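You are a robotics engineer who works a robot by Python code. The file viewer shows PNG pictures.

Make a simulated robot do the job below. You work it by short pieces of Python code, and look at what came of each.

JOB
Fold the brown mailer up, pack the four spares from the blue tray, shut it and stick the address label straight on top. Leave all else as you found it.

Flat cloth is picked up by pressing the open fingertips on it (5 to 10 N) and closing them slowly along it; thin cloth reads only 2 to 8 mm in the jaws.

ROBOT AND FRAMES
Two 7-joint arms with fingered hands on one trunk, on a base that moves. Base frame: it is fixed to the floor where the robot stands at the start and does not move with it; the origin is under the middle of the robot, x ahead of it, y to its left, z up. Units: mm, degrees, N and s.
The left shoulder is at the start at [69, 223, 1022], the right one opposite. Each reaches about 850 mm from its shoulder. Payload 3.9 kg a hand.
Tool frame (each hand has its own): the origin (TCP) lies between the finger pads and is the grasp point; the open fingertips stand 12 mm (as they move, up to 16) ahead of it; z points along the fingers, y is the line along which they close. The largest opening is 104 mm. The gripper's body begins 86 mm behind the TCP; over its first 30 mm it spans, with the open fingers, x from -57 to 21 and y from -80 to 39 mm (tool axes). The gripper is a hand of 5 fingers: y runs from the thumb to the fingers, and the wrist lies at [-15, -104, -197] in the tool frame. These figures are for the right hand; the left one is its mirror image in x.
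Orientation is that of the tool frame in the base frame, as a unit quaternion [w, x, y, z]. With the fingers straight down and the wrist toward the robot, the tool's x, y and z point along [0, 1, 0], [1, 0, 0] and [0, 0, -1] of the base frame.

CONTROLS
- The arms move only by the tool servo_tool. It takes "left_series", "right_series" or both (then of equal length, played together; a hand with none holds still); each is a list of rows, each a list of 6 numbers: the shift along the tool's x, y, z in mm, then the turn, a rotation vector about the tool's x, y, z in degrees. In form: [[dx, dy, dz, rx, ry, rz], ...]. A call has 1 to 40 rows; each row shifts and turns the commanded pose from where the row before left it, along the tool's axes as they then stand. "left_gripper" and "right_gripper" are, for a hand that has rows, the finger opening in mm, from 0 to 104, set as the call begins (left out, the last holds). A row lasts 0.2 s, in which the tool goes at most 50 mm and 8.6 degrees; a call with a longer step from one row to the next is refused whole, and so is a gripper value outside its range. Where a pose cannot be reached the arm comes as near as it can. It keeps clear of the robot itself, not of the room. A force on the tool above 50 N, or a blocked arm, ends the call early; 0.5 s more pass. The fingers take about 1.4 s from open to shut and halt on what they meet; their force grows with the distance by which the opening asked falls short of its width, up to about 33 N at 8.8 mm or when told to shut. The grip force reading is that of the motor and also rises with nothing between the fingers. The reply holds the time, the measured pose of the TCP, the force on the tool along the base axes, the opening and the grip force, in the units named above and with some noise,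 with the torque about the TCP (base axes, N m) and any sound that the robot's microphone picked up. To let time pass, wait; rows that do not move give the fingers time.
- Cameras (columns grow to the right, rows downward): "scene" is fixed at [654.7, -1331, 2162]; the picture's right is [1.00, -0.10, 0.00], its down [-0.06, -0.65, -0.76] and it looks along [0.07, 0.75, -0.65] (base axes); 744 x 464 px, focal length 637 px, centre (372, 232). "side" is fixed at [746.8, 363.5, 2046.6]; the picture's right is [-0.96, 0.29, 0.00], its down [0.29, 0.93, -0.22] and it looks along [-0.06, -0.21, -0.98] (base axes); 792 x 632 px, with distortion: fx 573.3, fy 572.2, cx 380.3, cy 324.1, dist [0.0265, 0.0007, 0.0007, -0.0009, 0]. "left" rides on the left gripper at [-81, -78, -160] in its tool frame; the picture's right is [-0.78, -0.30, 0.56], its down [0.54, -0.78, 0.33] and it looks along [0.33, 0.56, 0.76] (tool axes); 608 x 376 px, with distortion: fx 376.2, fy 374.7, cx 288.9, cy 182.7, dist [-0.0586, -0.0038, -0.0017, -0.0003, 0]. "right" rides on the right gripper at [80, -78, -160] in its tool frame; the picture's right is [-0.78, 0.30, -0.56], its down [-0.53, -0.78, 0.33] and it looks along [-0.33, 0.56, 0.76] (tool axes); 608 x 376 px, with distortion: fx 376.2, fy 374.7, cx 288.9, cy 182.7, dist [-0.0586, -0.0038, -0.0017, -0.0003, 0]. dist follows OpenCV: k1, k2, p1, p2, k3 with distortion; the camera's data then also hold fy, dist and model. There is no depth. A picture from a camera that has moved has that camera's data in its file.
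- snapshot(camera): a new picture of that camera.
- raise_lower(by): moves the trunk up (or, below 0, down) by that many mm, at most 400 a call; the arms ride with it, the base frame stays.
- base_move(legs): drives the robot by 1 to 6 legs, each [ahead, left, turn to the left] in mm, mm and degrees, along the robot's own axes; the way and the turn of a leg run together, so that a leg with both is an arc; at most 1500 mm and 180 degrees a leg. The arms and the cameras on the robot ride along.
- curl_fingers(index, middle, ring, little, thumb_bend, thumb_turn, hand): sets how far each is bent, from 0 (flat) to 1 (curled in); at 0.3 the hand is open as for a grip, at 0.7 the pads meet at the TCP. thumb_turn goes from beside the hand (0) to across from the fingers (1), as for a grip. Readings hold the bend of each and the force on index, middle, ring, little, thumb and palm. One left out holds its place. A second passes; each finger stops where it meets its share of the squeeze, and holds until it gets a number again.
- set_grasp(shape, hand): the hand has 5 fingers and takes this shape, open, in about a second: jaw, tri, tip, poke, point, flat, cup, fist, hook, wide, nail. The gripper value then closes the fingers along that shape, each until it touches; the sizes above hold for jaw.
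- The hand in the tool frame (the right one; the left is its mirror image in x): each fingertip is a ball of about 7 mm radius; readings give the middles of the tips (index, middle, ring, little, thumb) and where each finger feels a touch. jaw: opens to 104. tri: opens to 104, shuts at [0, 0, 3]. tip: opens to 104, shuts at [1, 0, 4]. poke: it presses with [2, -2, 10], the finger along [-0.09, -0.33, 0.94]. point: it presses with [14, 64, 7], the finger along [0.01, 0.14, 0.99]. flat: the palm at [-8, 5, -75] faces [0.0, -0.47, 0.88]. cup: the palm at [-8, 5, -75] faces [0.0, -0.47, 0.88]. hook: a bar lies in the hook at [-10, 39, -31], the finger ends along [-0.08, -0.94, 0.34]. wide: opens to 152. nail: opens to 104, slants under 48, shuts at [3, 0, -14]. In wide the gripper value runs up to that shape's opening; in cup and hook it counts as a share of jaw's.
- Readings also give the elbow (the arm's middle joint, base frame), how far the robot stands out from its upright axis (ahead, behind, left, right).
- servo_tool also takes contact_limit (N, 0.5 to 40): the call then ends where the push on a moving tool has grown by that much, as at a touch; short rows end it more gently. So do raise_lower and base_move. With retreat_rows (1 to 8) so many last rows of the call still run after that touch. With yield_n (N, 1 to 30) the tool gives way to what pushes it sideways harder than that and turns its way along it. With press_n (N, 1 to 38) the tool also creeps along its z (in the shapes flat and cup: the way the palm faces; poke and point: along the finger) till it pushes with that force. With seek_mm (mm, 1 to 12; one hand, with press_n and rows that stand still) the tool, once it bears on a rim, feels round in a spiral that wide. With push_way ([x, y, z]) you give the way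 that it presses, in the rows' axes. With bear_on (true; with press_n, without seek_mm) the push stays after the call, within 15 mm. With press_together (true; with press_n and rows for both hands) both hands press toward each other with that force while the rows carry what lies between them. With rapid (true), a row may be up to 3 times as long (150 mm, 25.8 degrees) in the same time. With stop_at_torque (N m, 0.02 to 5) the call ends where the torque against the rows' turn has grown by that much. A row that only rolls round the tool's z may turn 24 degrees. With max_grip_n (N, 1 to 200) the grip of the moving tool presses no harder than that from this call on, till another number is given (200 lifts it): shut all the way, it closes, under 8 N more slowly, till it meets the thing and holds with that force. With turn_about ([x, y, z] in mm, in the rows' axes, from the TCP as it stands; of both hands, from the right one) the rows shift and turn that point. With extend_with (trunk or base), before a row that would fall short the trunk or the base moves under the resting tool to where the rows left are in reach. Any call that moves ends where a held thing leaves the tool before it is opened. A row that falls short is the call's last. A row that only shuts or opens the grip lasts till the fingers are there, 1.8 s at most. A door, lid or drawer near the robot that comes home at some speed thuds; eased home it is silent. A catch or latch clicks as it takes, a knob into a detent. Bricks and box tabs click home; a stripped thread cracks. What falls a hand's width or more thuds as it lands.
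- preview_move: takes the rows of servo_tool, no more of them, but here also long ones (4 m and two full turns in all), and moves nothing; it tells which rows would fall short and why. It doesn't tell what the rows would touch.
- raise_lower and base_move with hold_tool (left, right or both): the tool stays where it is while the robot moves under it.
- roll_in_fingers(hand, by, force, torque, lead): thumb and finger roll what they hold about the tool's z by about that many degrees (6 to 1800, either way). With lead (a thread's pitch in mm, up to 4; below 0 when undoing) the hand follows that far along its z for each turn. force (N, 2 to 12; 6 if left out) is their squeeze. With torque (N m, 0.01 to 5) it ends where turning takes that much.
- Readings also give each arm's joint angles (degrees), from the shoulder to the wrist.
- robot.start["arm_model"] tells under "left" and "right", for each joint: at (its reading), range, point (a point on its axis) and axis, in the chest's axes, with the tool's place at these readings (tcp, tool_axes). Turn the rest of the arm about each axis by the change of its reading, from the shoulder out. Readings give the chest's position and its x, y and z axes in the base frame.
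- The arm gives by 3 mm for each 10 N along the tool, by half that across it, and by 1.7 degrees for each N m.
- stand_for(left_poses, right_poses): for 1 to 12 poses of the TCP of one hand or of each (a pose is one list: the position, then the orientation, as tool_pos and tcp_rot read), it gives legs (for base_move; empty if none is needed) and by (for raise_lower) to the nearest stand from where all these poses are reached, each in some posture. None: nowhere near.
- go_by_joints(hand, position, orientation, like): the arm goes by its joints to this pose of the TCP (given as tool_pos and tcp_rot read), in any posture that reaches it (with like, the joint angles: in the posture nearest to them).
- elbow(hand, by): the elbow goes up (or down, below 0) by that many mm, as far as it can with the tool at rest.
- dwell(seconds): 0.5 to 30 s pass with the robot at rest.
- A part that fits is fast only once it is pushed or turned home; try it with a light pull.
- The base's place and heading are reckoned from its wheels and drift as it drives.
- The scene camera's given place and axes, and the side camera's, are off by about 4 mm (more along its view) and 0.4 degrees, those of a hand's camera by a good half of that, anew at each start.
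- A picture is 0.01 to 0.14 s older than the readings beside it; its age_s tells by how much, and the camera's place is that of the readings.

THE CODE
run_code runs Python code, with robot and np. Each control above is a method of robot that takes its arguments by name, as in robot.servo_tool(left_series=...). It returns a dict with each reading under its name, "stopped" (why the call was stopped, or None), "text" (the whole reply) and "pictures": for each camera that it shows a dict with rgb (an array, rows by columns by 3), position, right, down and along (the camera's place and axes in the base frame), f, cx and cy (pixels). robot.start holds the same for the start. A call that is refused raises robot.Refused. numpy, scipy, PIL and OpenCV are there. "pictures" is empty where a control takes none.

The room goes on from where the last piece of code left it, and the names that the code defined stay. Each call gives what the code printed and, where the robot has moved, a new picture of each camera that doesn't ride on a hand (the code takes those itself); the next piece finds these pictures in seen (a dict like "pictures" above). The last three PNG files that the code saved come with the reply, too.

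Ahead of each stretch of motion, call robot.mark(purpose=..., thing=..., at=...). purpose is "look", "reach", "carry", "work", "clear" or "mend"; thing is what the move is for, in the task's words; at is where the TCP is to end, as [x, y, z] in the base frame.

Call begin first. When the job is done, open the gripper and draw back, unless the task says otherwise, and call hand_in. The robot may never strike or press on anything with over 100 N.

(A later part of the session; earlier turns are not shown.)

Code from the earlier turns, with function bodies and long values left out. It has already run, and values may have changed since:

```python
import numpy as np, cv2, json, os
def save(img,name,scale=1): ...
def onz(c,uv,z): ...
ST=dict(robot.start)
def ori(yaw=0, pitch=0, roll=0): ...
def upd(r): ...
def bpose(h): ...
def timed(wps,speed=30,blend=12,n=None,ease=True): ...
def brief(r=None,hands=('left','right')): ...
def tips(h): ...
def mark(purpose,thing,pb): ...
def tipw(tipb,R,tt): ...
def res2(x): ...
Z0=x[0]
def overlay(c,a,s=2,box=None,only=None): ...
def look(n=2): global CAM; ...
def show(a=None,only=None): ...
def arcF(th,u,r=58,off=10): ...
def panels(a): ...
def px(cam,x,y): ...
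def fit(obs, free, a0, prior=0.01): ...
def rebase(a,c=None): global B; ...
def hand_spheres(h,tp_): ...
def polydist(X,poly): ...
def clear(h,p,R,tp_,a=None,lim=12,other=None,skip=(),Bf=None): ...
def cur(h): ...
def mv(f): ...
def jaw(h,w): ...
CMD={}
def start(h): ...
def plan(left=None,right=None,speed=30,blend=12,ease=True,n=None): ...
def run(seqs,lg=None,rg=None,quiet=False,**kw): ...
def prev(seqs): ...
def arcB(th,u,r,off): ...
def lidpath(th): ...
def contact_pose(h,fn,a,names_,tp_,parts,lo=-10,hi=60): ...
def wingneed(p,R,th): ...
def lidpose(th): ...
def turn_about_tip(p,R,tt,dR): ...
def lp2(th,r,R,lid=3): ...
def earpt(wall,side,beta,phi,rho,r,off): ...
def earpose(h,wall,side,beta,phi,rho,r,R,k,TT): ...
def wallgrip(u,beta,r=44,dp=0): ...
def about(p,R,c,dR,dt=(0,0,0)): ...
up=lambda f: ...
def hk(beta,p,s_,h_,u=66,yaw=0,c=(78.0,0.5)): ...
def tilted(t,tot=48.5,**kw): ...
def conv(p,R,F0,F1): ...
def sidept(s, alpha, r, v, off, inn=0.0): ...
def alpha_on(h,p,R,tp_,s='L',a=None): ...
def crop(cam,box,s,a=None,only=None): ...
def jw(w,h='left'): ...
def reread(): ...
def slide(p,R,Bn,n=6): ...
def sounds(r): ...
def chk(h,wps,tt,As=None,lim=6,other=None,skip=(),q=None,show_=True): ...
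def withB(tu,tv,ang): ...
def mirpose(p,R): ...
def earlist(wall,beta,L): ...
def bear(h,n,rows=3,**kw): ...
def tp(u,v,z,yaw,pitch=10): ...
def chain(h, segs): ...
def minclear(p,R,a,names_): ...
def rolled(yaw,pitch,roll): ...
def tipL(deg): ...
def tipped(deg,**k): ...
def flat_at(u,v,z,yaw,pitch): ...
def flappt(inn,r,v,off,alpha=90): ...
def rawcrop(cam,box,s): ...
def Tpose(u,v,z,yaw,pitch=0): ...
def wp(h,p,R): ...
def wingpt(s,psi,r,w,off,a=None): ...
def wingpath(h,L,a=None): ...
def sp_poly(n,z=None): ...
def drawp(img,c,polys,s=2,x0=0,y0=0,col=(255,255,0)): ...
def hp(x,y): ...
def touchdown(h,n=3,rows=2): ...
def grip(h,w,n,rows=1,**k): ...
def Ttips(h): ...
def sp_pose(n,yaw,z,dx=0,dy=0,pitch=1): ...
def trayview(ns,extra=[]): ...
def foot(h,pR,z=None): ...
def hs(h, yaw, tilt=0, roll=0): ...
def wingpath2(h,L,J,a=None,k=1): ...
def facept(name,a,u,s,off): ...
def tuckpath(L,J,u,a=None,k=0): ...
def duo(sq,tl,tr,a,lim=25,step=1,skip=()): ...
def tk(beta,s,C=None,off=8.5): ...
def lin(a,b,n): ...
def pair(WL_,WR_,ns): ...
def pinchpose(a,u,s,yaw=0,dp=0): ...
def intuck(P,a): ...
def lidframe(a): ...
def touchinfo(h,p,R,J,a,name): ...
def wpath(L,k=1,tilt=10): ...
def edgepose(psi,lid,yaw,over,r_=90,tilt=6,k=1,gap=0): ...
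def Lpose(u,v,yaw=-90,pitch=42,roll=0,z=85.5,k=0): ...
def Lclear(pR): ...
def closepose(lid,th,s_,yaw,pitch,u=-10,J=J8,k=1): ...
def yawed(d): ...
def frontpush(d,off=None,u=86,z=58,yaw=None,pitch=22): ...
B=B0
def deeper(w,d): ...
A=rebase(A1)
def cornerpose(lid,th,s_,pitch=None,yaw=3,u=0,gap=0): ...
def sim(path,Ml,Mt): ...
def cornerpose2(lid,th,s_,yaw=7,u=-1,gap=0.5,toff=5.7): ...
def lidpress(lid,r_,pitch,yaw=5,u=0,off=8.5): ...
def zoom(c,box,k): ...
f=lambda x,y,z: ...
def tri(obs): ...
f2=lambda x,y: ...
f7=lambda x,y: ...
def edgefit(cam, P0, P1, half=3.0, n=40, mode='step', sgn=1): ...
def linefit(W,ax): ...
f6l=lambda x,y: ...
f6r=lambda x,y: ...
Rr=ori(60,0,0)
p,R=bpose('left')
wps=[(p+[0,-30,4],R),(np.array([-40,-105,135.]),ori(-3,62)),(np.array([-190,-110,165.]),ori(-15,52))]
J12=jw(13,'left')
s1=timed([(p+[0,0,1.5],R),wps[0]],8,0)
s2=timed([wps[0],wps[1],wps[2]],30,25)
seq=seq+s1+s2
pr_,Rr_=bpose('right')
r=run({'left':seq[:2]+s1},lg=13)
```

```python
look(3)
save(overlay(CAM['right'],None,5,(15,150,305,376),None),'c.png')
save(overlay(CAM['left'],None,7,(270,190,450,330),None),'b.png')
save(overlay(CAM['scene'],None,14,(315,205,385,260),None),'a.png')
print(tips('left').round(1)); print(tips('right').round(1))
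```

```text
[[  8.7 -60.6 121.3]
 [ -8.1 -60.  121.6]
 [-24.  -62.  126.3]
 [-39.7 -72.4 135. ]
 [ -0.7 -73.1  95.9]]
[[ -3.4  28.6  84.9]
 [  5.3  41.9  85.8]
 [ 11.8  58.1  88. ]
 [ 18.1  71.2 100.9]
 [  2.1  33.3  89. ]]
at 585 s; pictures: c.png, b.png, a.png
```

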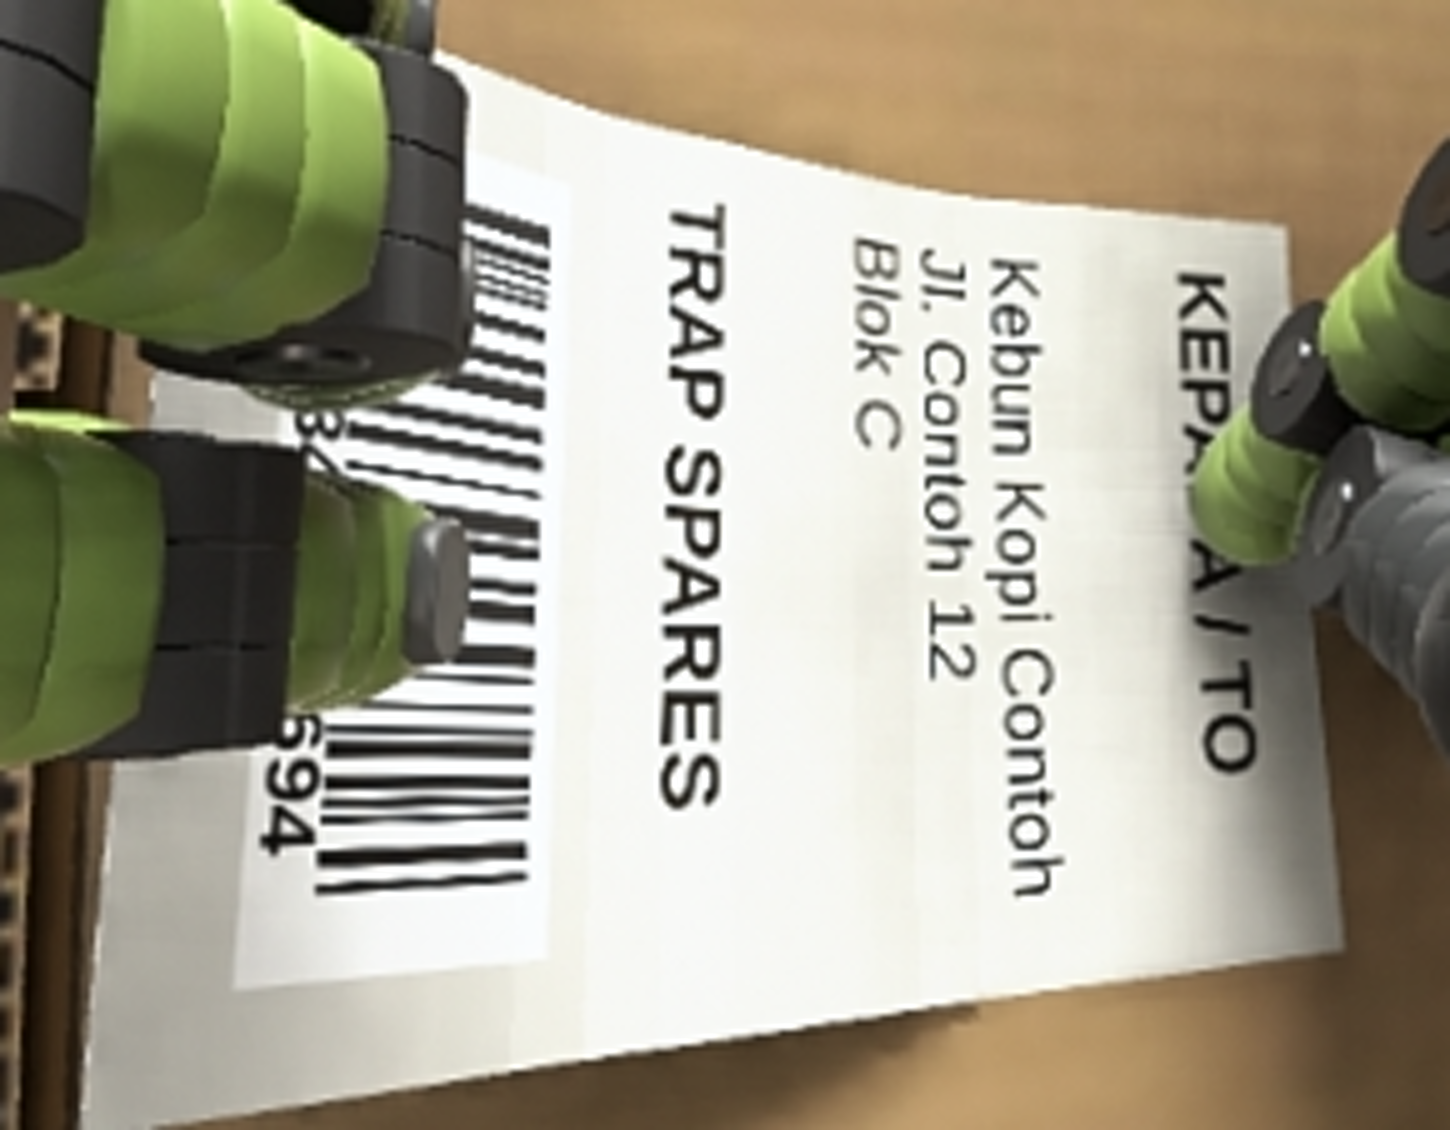

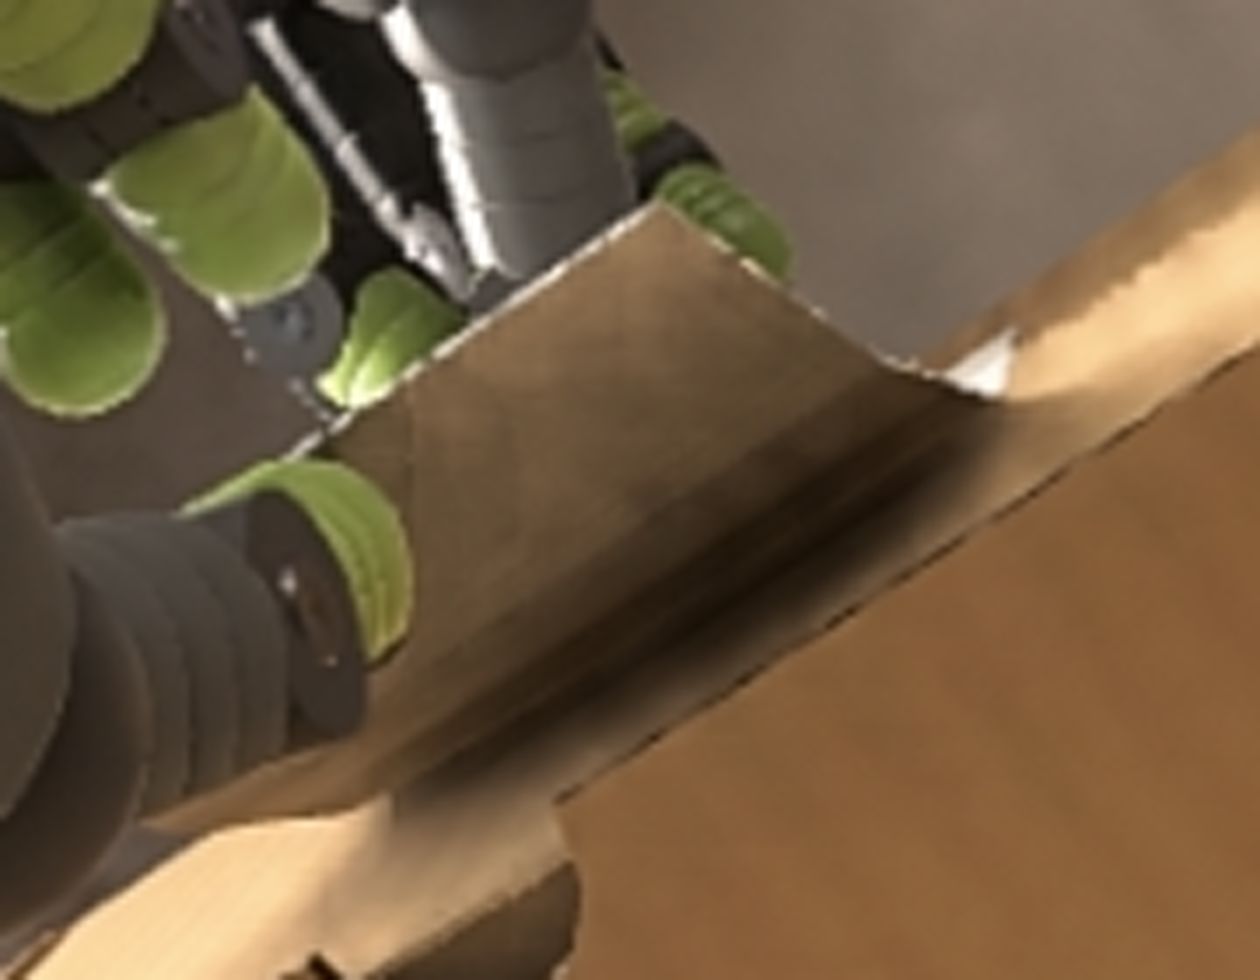

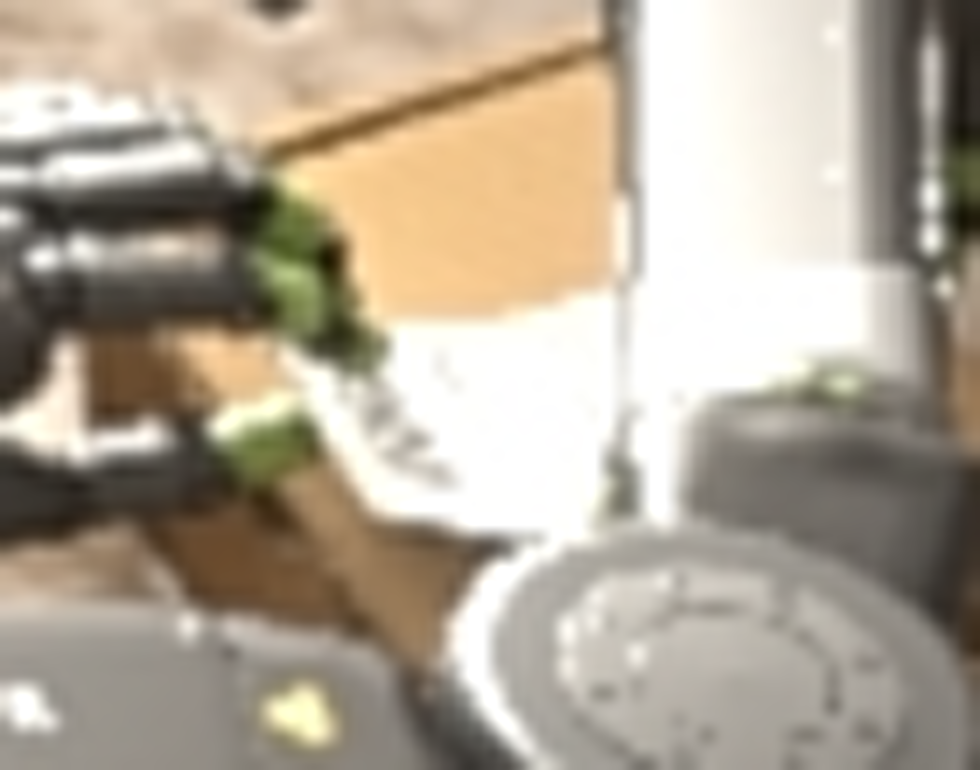

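```python
r=upd(robot.dwell(seconds=0.5)); brief(r)
look(3)
f5r=lambda x,y:((x+.5)/5-.5+15,(y+.5)/5-.5+150)
for nm_,xy in dict(FL=(1287,227),FR=(1345,948),h2R=(975,1003),h2L=(960,200)).items():
    print(nm_,B.l(onz(CAM['right'],[f5r(*xy)],Z0+77)).round(1))
print('side FL',B.l(onz(CAM['side'],[f7(577,745)],Z0+77)).round(1))
f7l=lambda x,y:((x+.5)/7-.5+270,(y+.5)/7-.5+190)
print('NR',tri([('left',f7l(660,201)),('side',f7(731,304))]))
print('FR',tri([('left',f7l(1013,331)),('right',f5r(1345,948))]))
print('FL',tri([('side',f7(577,745)),('right',f5r(1287,227))]))
print('back',linefit(edgefit('side',np.array([-100,78,78.]),np.array([-40,78,78.])),0))
print('left',linefit(edgefit('side',np.array([-124,-65,78.]),np.array([-124,70,78.])),1))
print('frontgap',linefit(edgefit('side',np.array([-100,-75,76.]),np.array([-50,-75,76.]),mode='min'),0))
save(overlay(CAM['side'],None,7,(255,265,435,435),None),'a.png')
save(overlay(CAM['right'],None,3,(0,0,400,376),None),'c.png')
save(overlay(CAM['left'],None,7,(270,190,450,330),None),'b.png')
```

```text
# left_mean force: [-0.15, -0.14, 0.34]
  # right_mean force: [0.35, 1.07, 7.36]
  # stops so far: 1, the hardest at 52 N
left p [  4.1 -71.3 112.9] F [-0.2  0.6 -0.5] w 12.3 ff [0.1, 0.0, 0.1, 0.0, 0.0, 0.0] q [  49.   25. -103.  111.  118.   87.  -82.]
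right p [ 1.7 32.  87.1] F [-0.4  0.3  7.8] w 0.1 ff [0.0, 0.0, 0.0, 0.0, 0.1, 0.0] q [ 77.  26. -86.  82.  75. -49.   5.]
FL [[-31.4  37.3  77. ]]
FR [[44.  33.7 77. ]]
h2R [[42.9 -5.2 77. ]]
h2L [[-31.7  -1.4  77. ]]
side FL [[-30.9  37.1  77. ]]
NR (array([ 40.4, -73.8, 105.2]), [0.3, 0.8])
FR (array([43.9, 34.1, 76.3]), [0.2, 0.2])
FL (array([-31.1,  37. ,  77.6]), [0.2, 0.1])
back ang 0.18 off 77.1 sd 0.08
left ang 0.27 off -125.3 sd 0.09
frontgap ang 0.67 off -75.3 sd 0.10
at 586 s; pictures: scene, side, a.png, c.png, b.png
```

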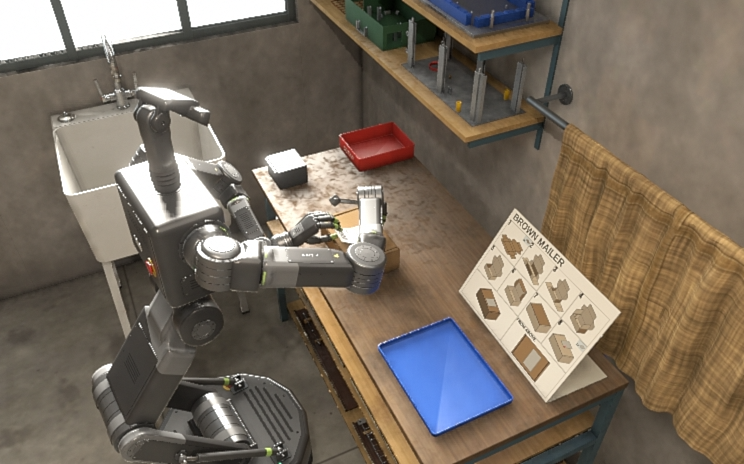

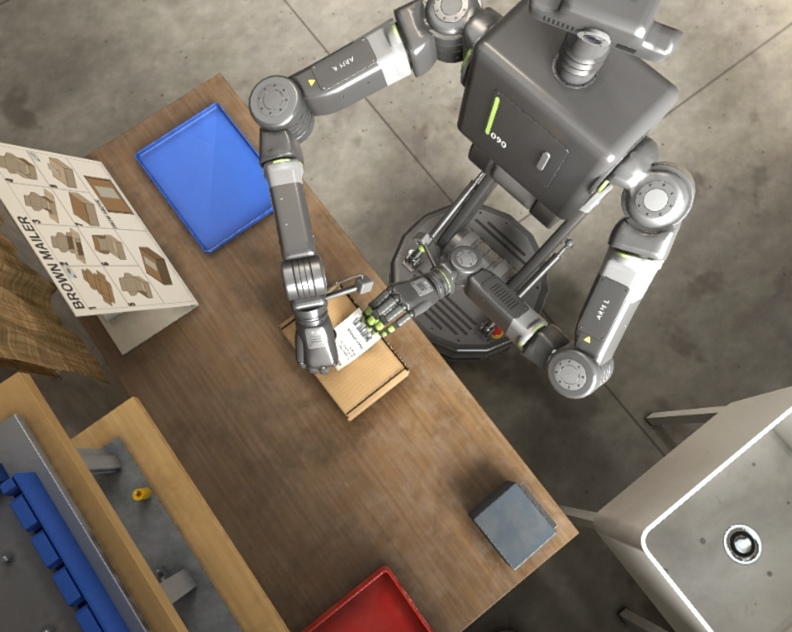

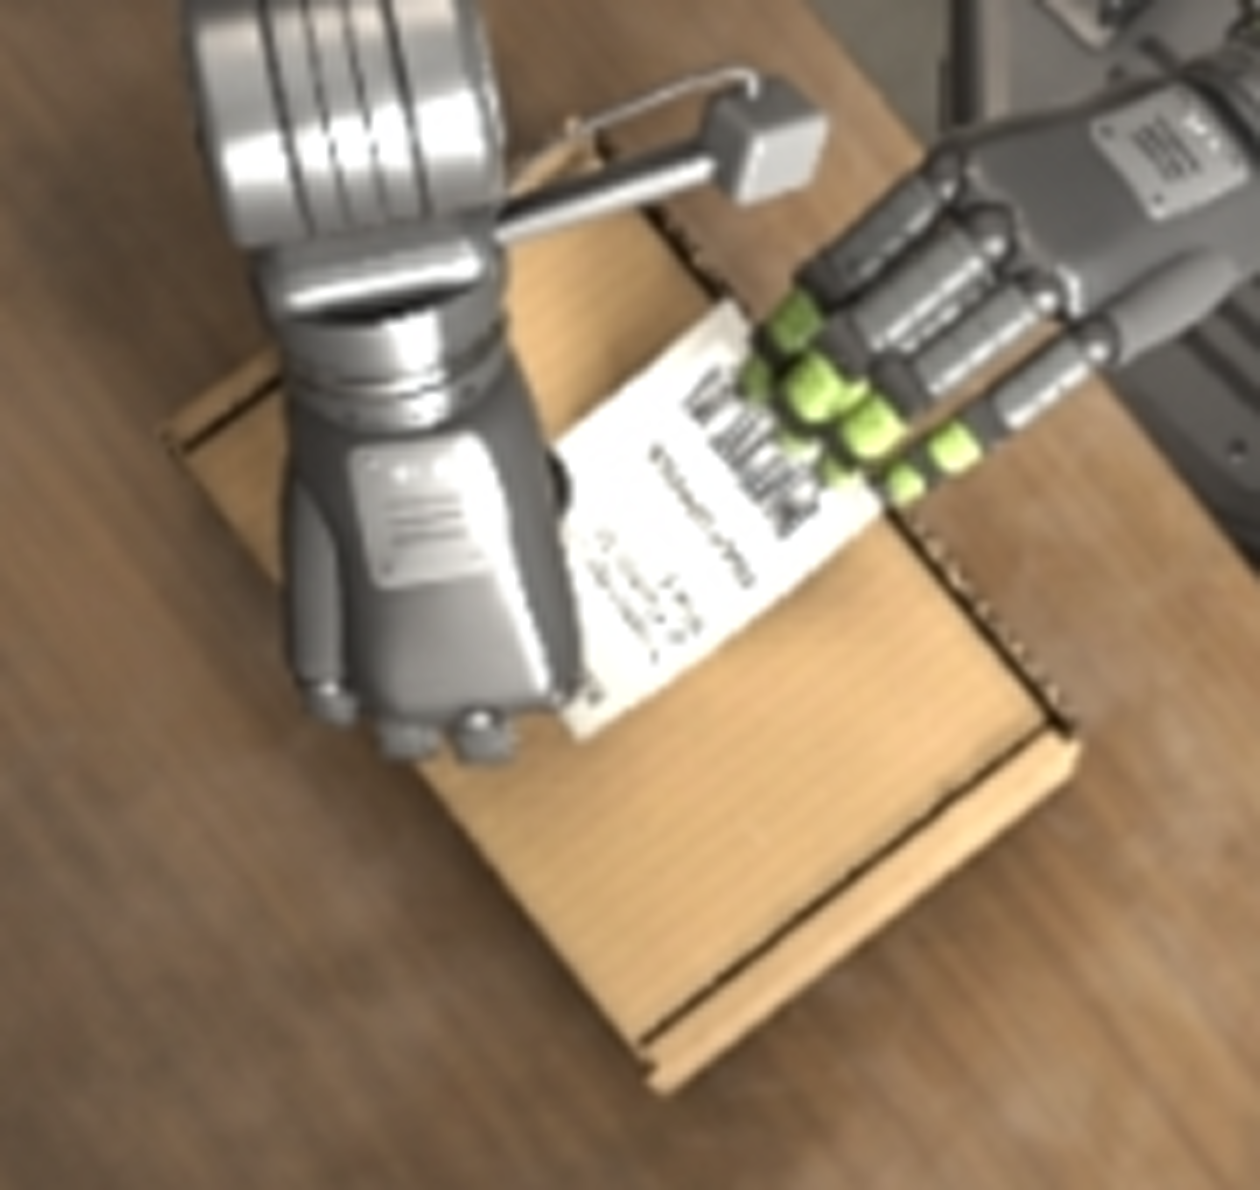

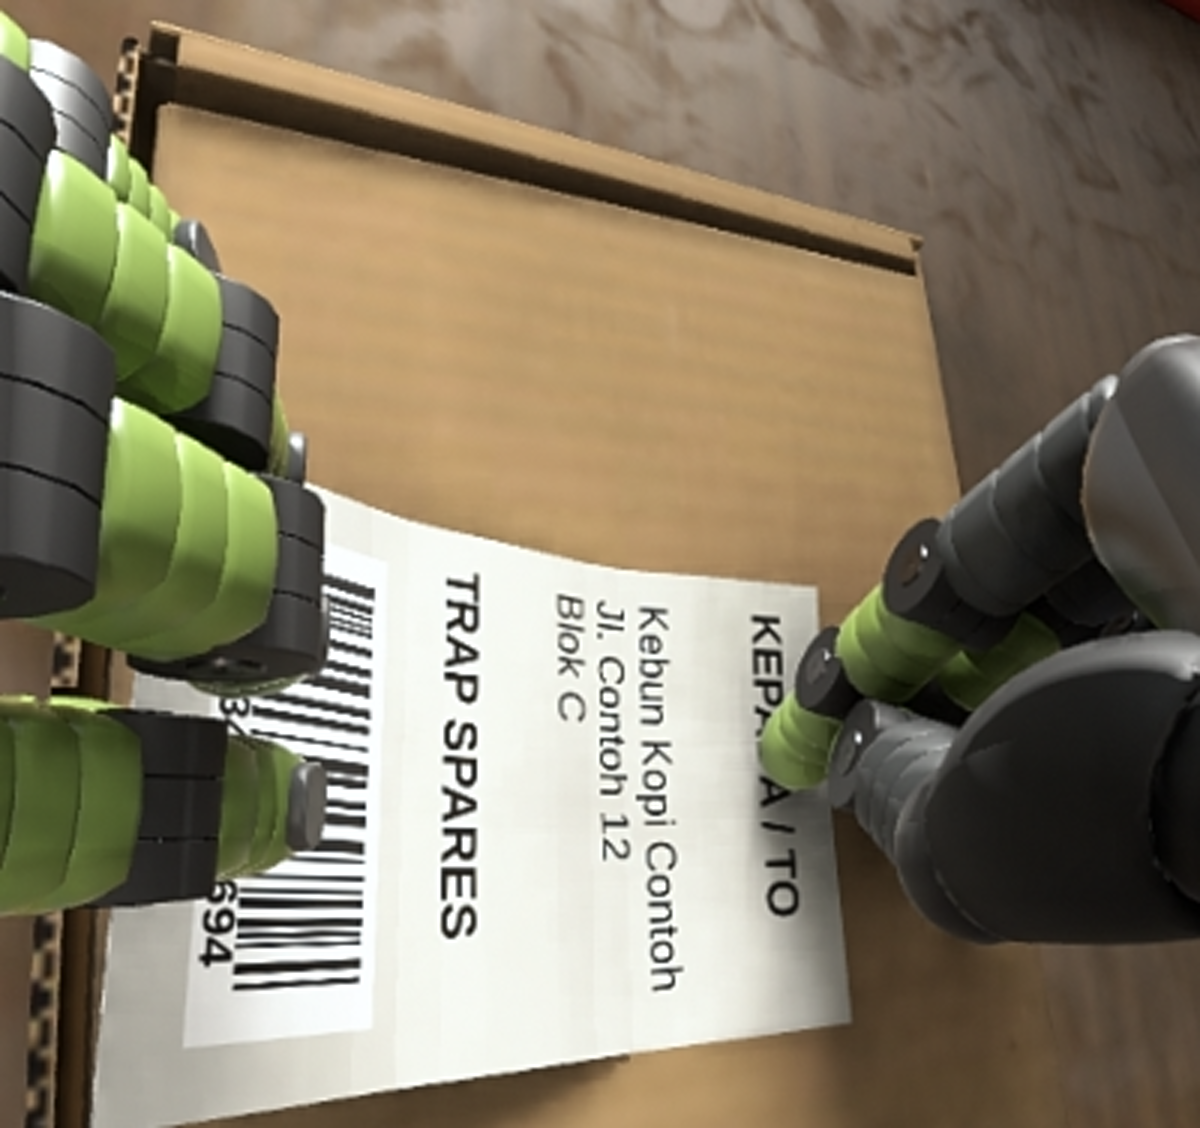

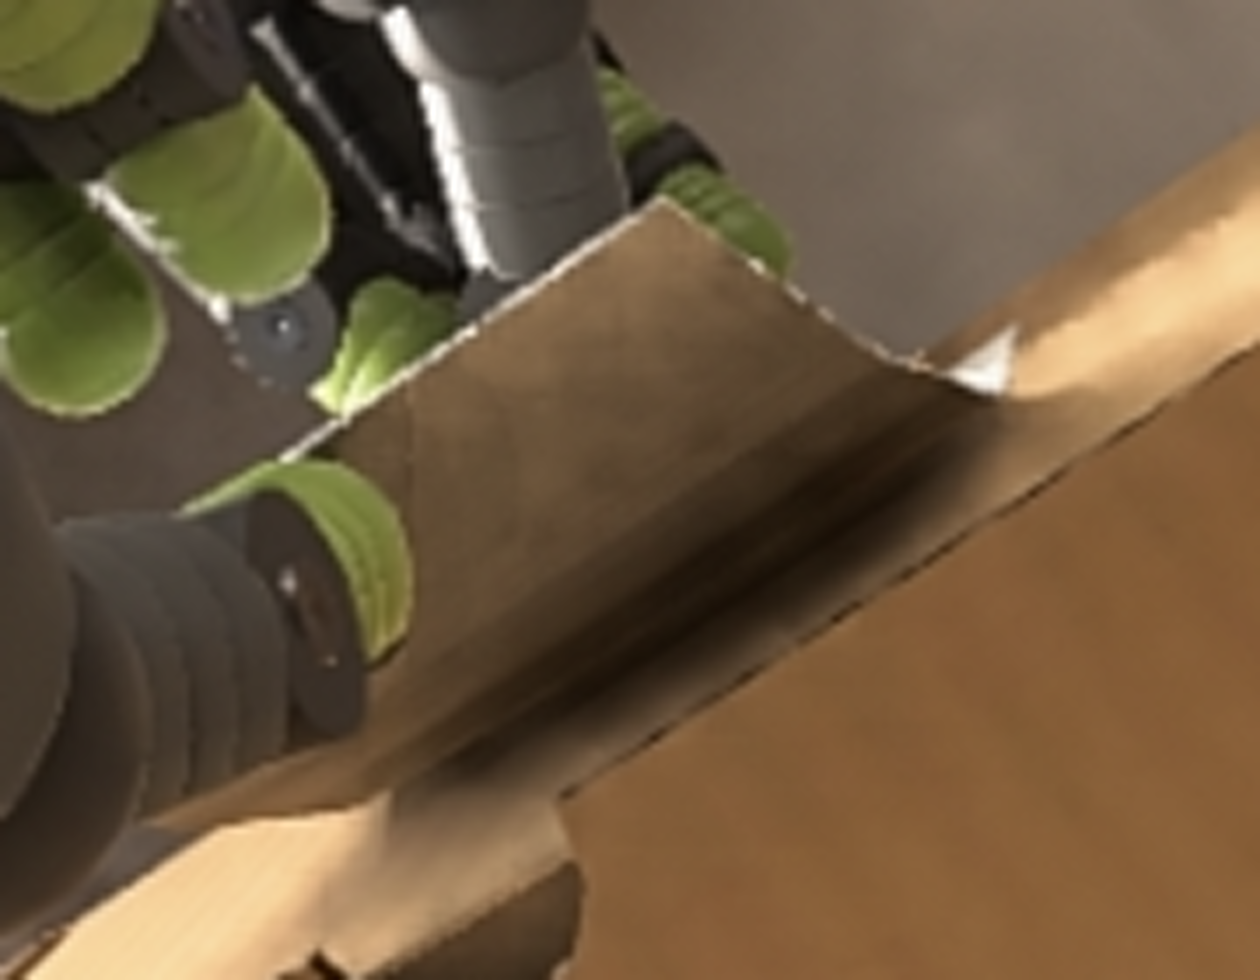

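```python
CMD.pop('left',None)
p,R=bpose('left')
pg=np.array([2.5,-60.5,110.])
mark('mend','address label',pg)
r=run(plan(left=[(pg,R)],speed=4))
look(1); im1=overlay(CAM['left'],None,5,(270,190,450,330),None)
r=grip('left',0,12,rows=4); brief(r)
look(2)
save(np.vstack([im1,overlay(CAM['left'],None,5,(270,190,450,330),None)]),'b.png')
save(overlay(CAM['right'],None,3,(0,0,400,376),None),'c.png')
```

```text
# left joints allow a turn about the tool's z of: [100.0, -120.0]
  # stops so far: 1, the hardest at 52 N
left p [  3.4 -58.8 110.1] F [1.7 0.1 0.6] w 12.3 ff [0.1, 0.0, 0.0, 0.0, 0.0, 0.0] q [  49.   25. -102.  109.  119.   86.  -81.]
  # left_mean force: [-0.03, 0.27, 0.19]
  # left_touch: [[-6.2, 1.0, 3.1], [10.7, -1.1, 3.0], -, -, [-0.1, -0.7, 3.0]]
  # right_mean force: [1.17, -0.38, 8.09]
  # left joints allow a turn about the tool's z of: [100.0, -120.0]
  # stops so far: 1, the hardest at 52 N
left p [  3.1 -58.6 109.9] F [-0.7  1.   0.3] w 0.1 ff [6.4, 3.1, 0.1, 0.0, 9.0, 0.0] q [  49.   25. -102.  109.  119.   86.  -81.]
right p [ 2.4 31.6 86.8] F [0.9 0.7 8.6] w 0.1 ff [0.0, 0.0, 0.0, 0.0, 0.1, 0.0] q [ 77.  26. -86.  82.  75. -49.   5.]
at 590 s; pictures: scene, side, b.png, c.png
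```

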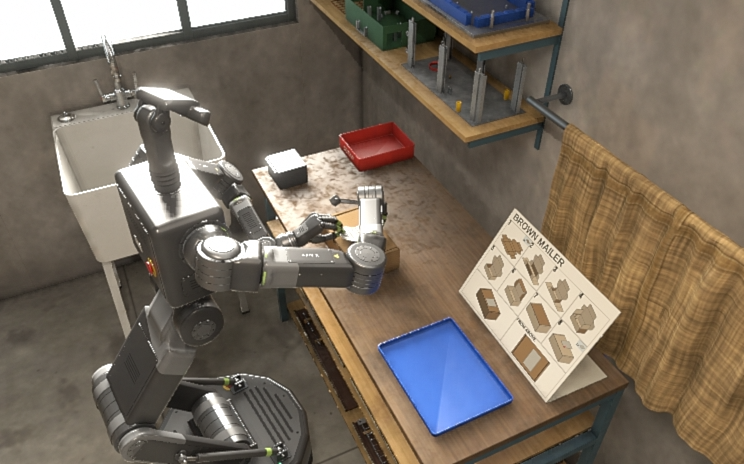

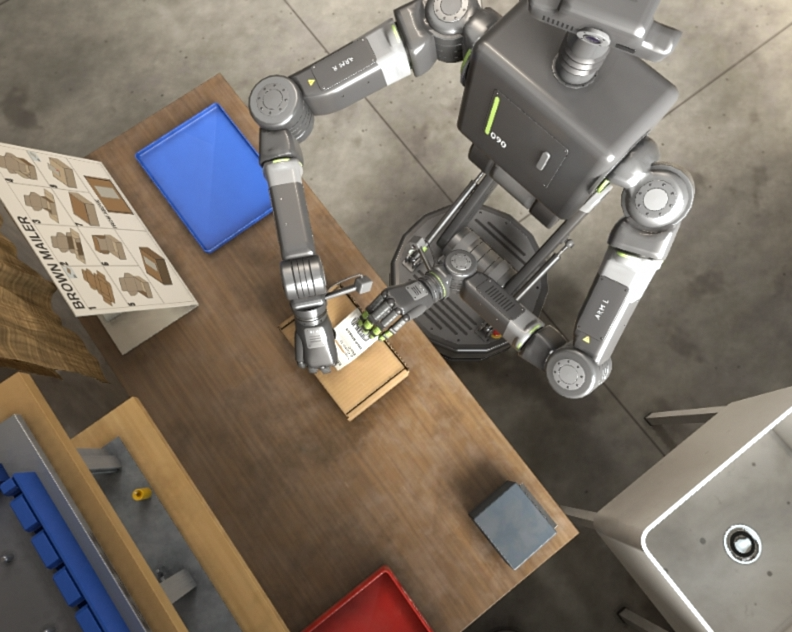

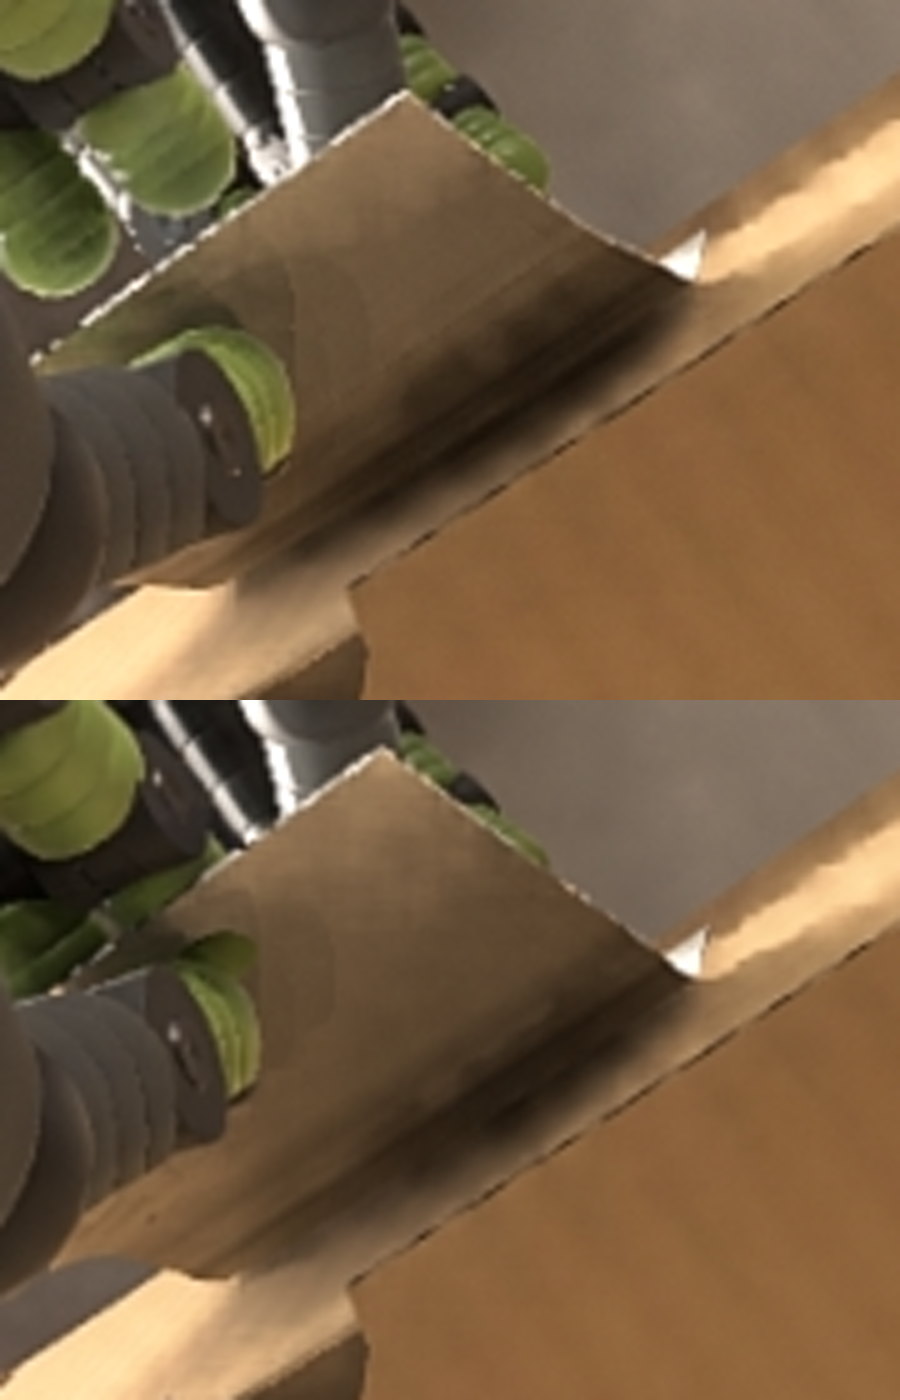

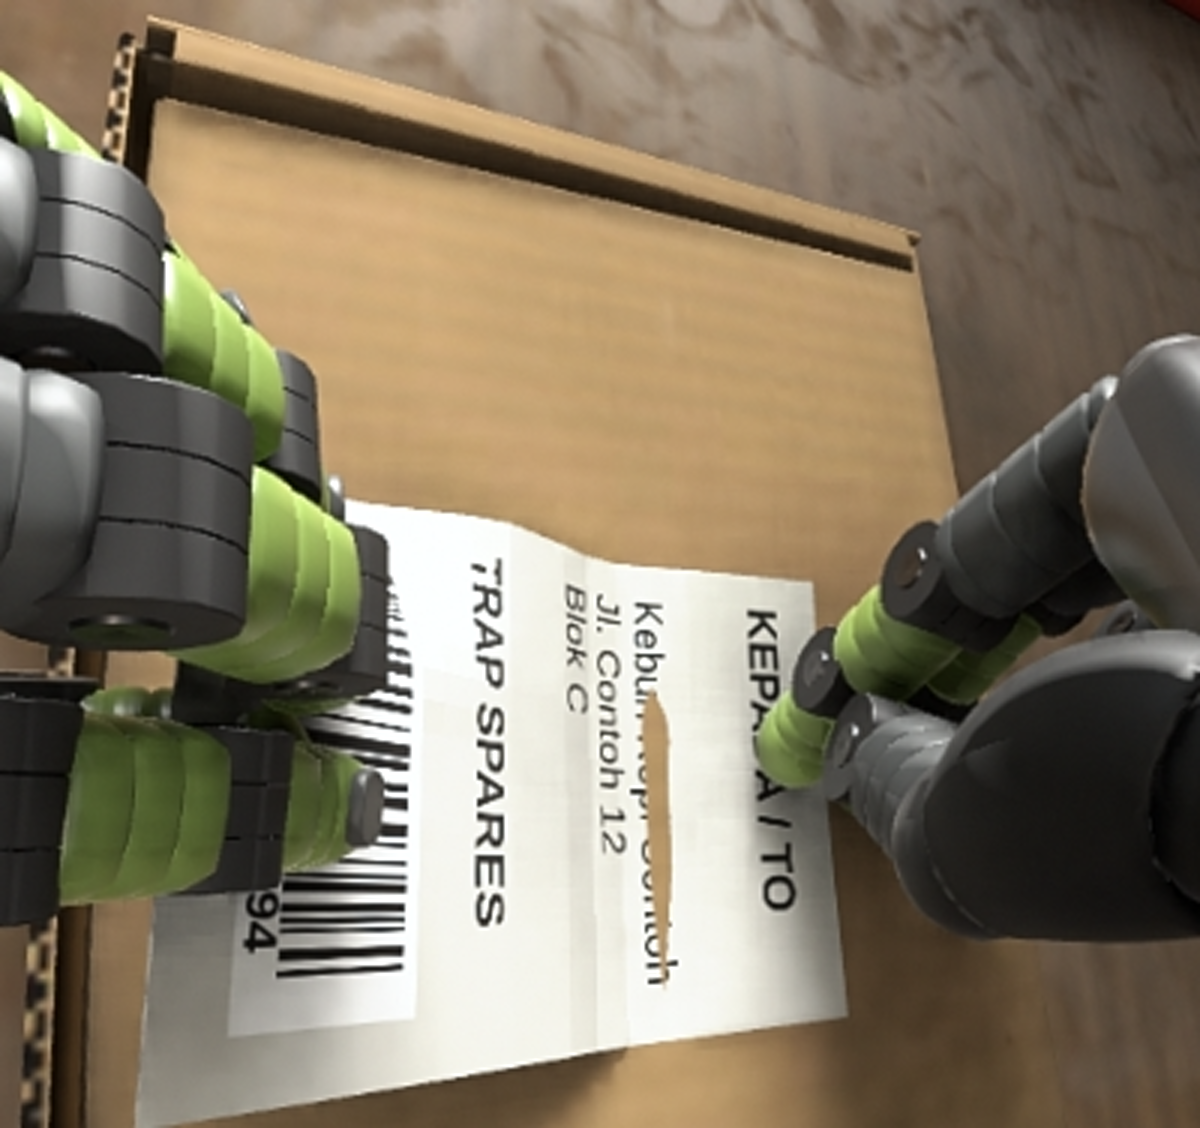

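```python
CMD.pop('right',None)
p,R=bpose('right')
wps=[(p+[2,0,20],Rr),(np.array([70,28,108.]),Rr)]
mark('mend','address label',wps[-1][0])
r=run(plan(right=wps,speed=16,blend=8)); brief(None,['left'])
look(3)
save(overlay(CAM['side'],None,7,(255,265,435,435),None),'a.png')
save(overlay(CAM['left'],None,7,(270,190,450,330),None),'b.png')
save(overlay(CAM['right'],None,4,(20,0,330,300),None),'c.png')
```

```text
right off aim by [ 1.5  1.1 -3.8]
  # left_touch: [[-6.0, 0.1, 2.6], [11.2, -1.2, 3.8], -, -, [1.0, -1.6, 2.3]]
  # right joints allow a turn about the tool's z of: [190.0, -100.0]
  # stops so far: 1, the hardest at 52 N
right p [ 71.5  29.1 104.2] F [ 0.  -0.8 -0.2] w 0.1 ff [0.0, 0.0, 0.0, 0.0, 0.0, 0.1] q [ 77.  36. -83.  90.  79. -51.  -0.]
left p [  3.4 -58.7 110. ] F [-0.8  0.5 -0.3] w 0.1 ff [6.3, 3.0, 0.0, 0.1, 9.3, 0.0] q [  49.   25. -102.  109.  119.   86.  -81.]
at 592 s; pictures: scene, side, a.png, b.png, c.png
```

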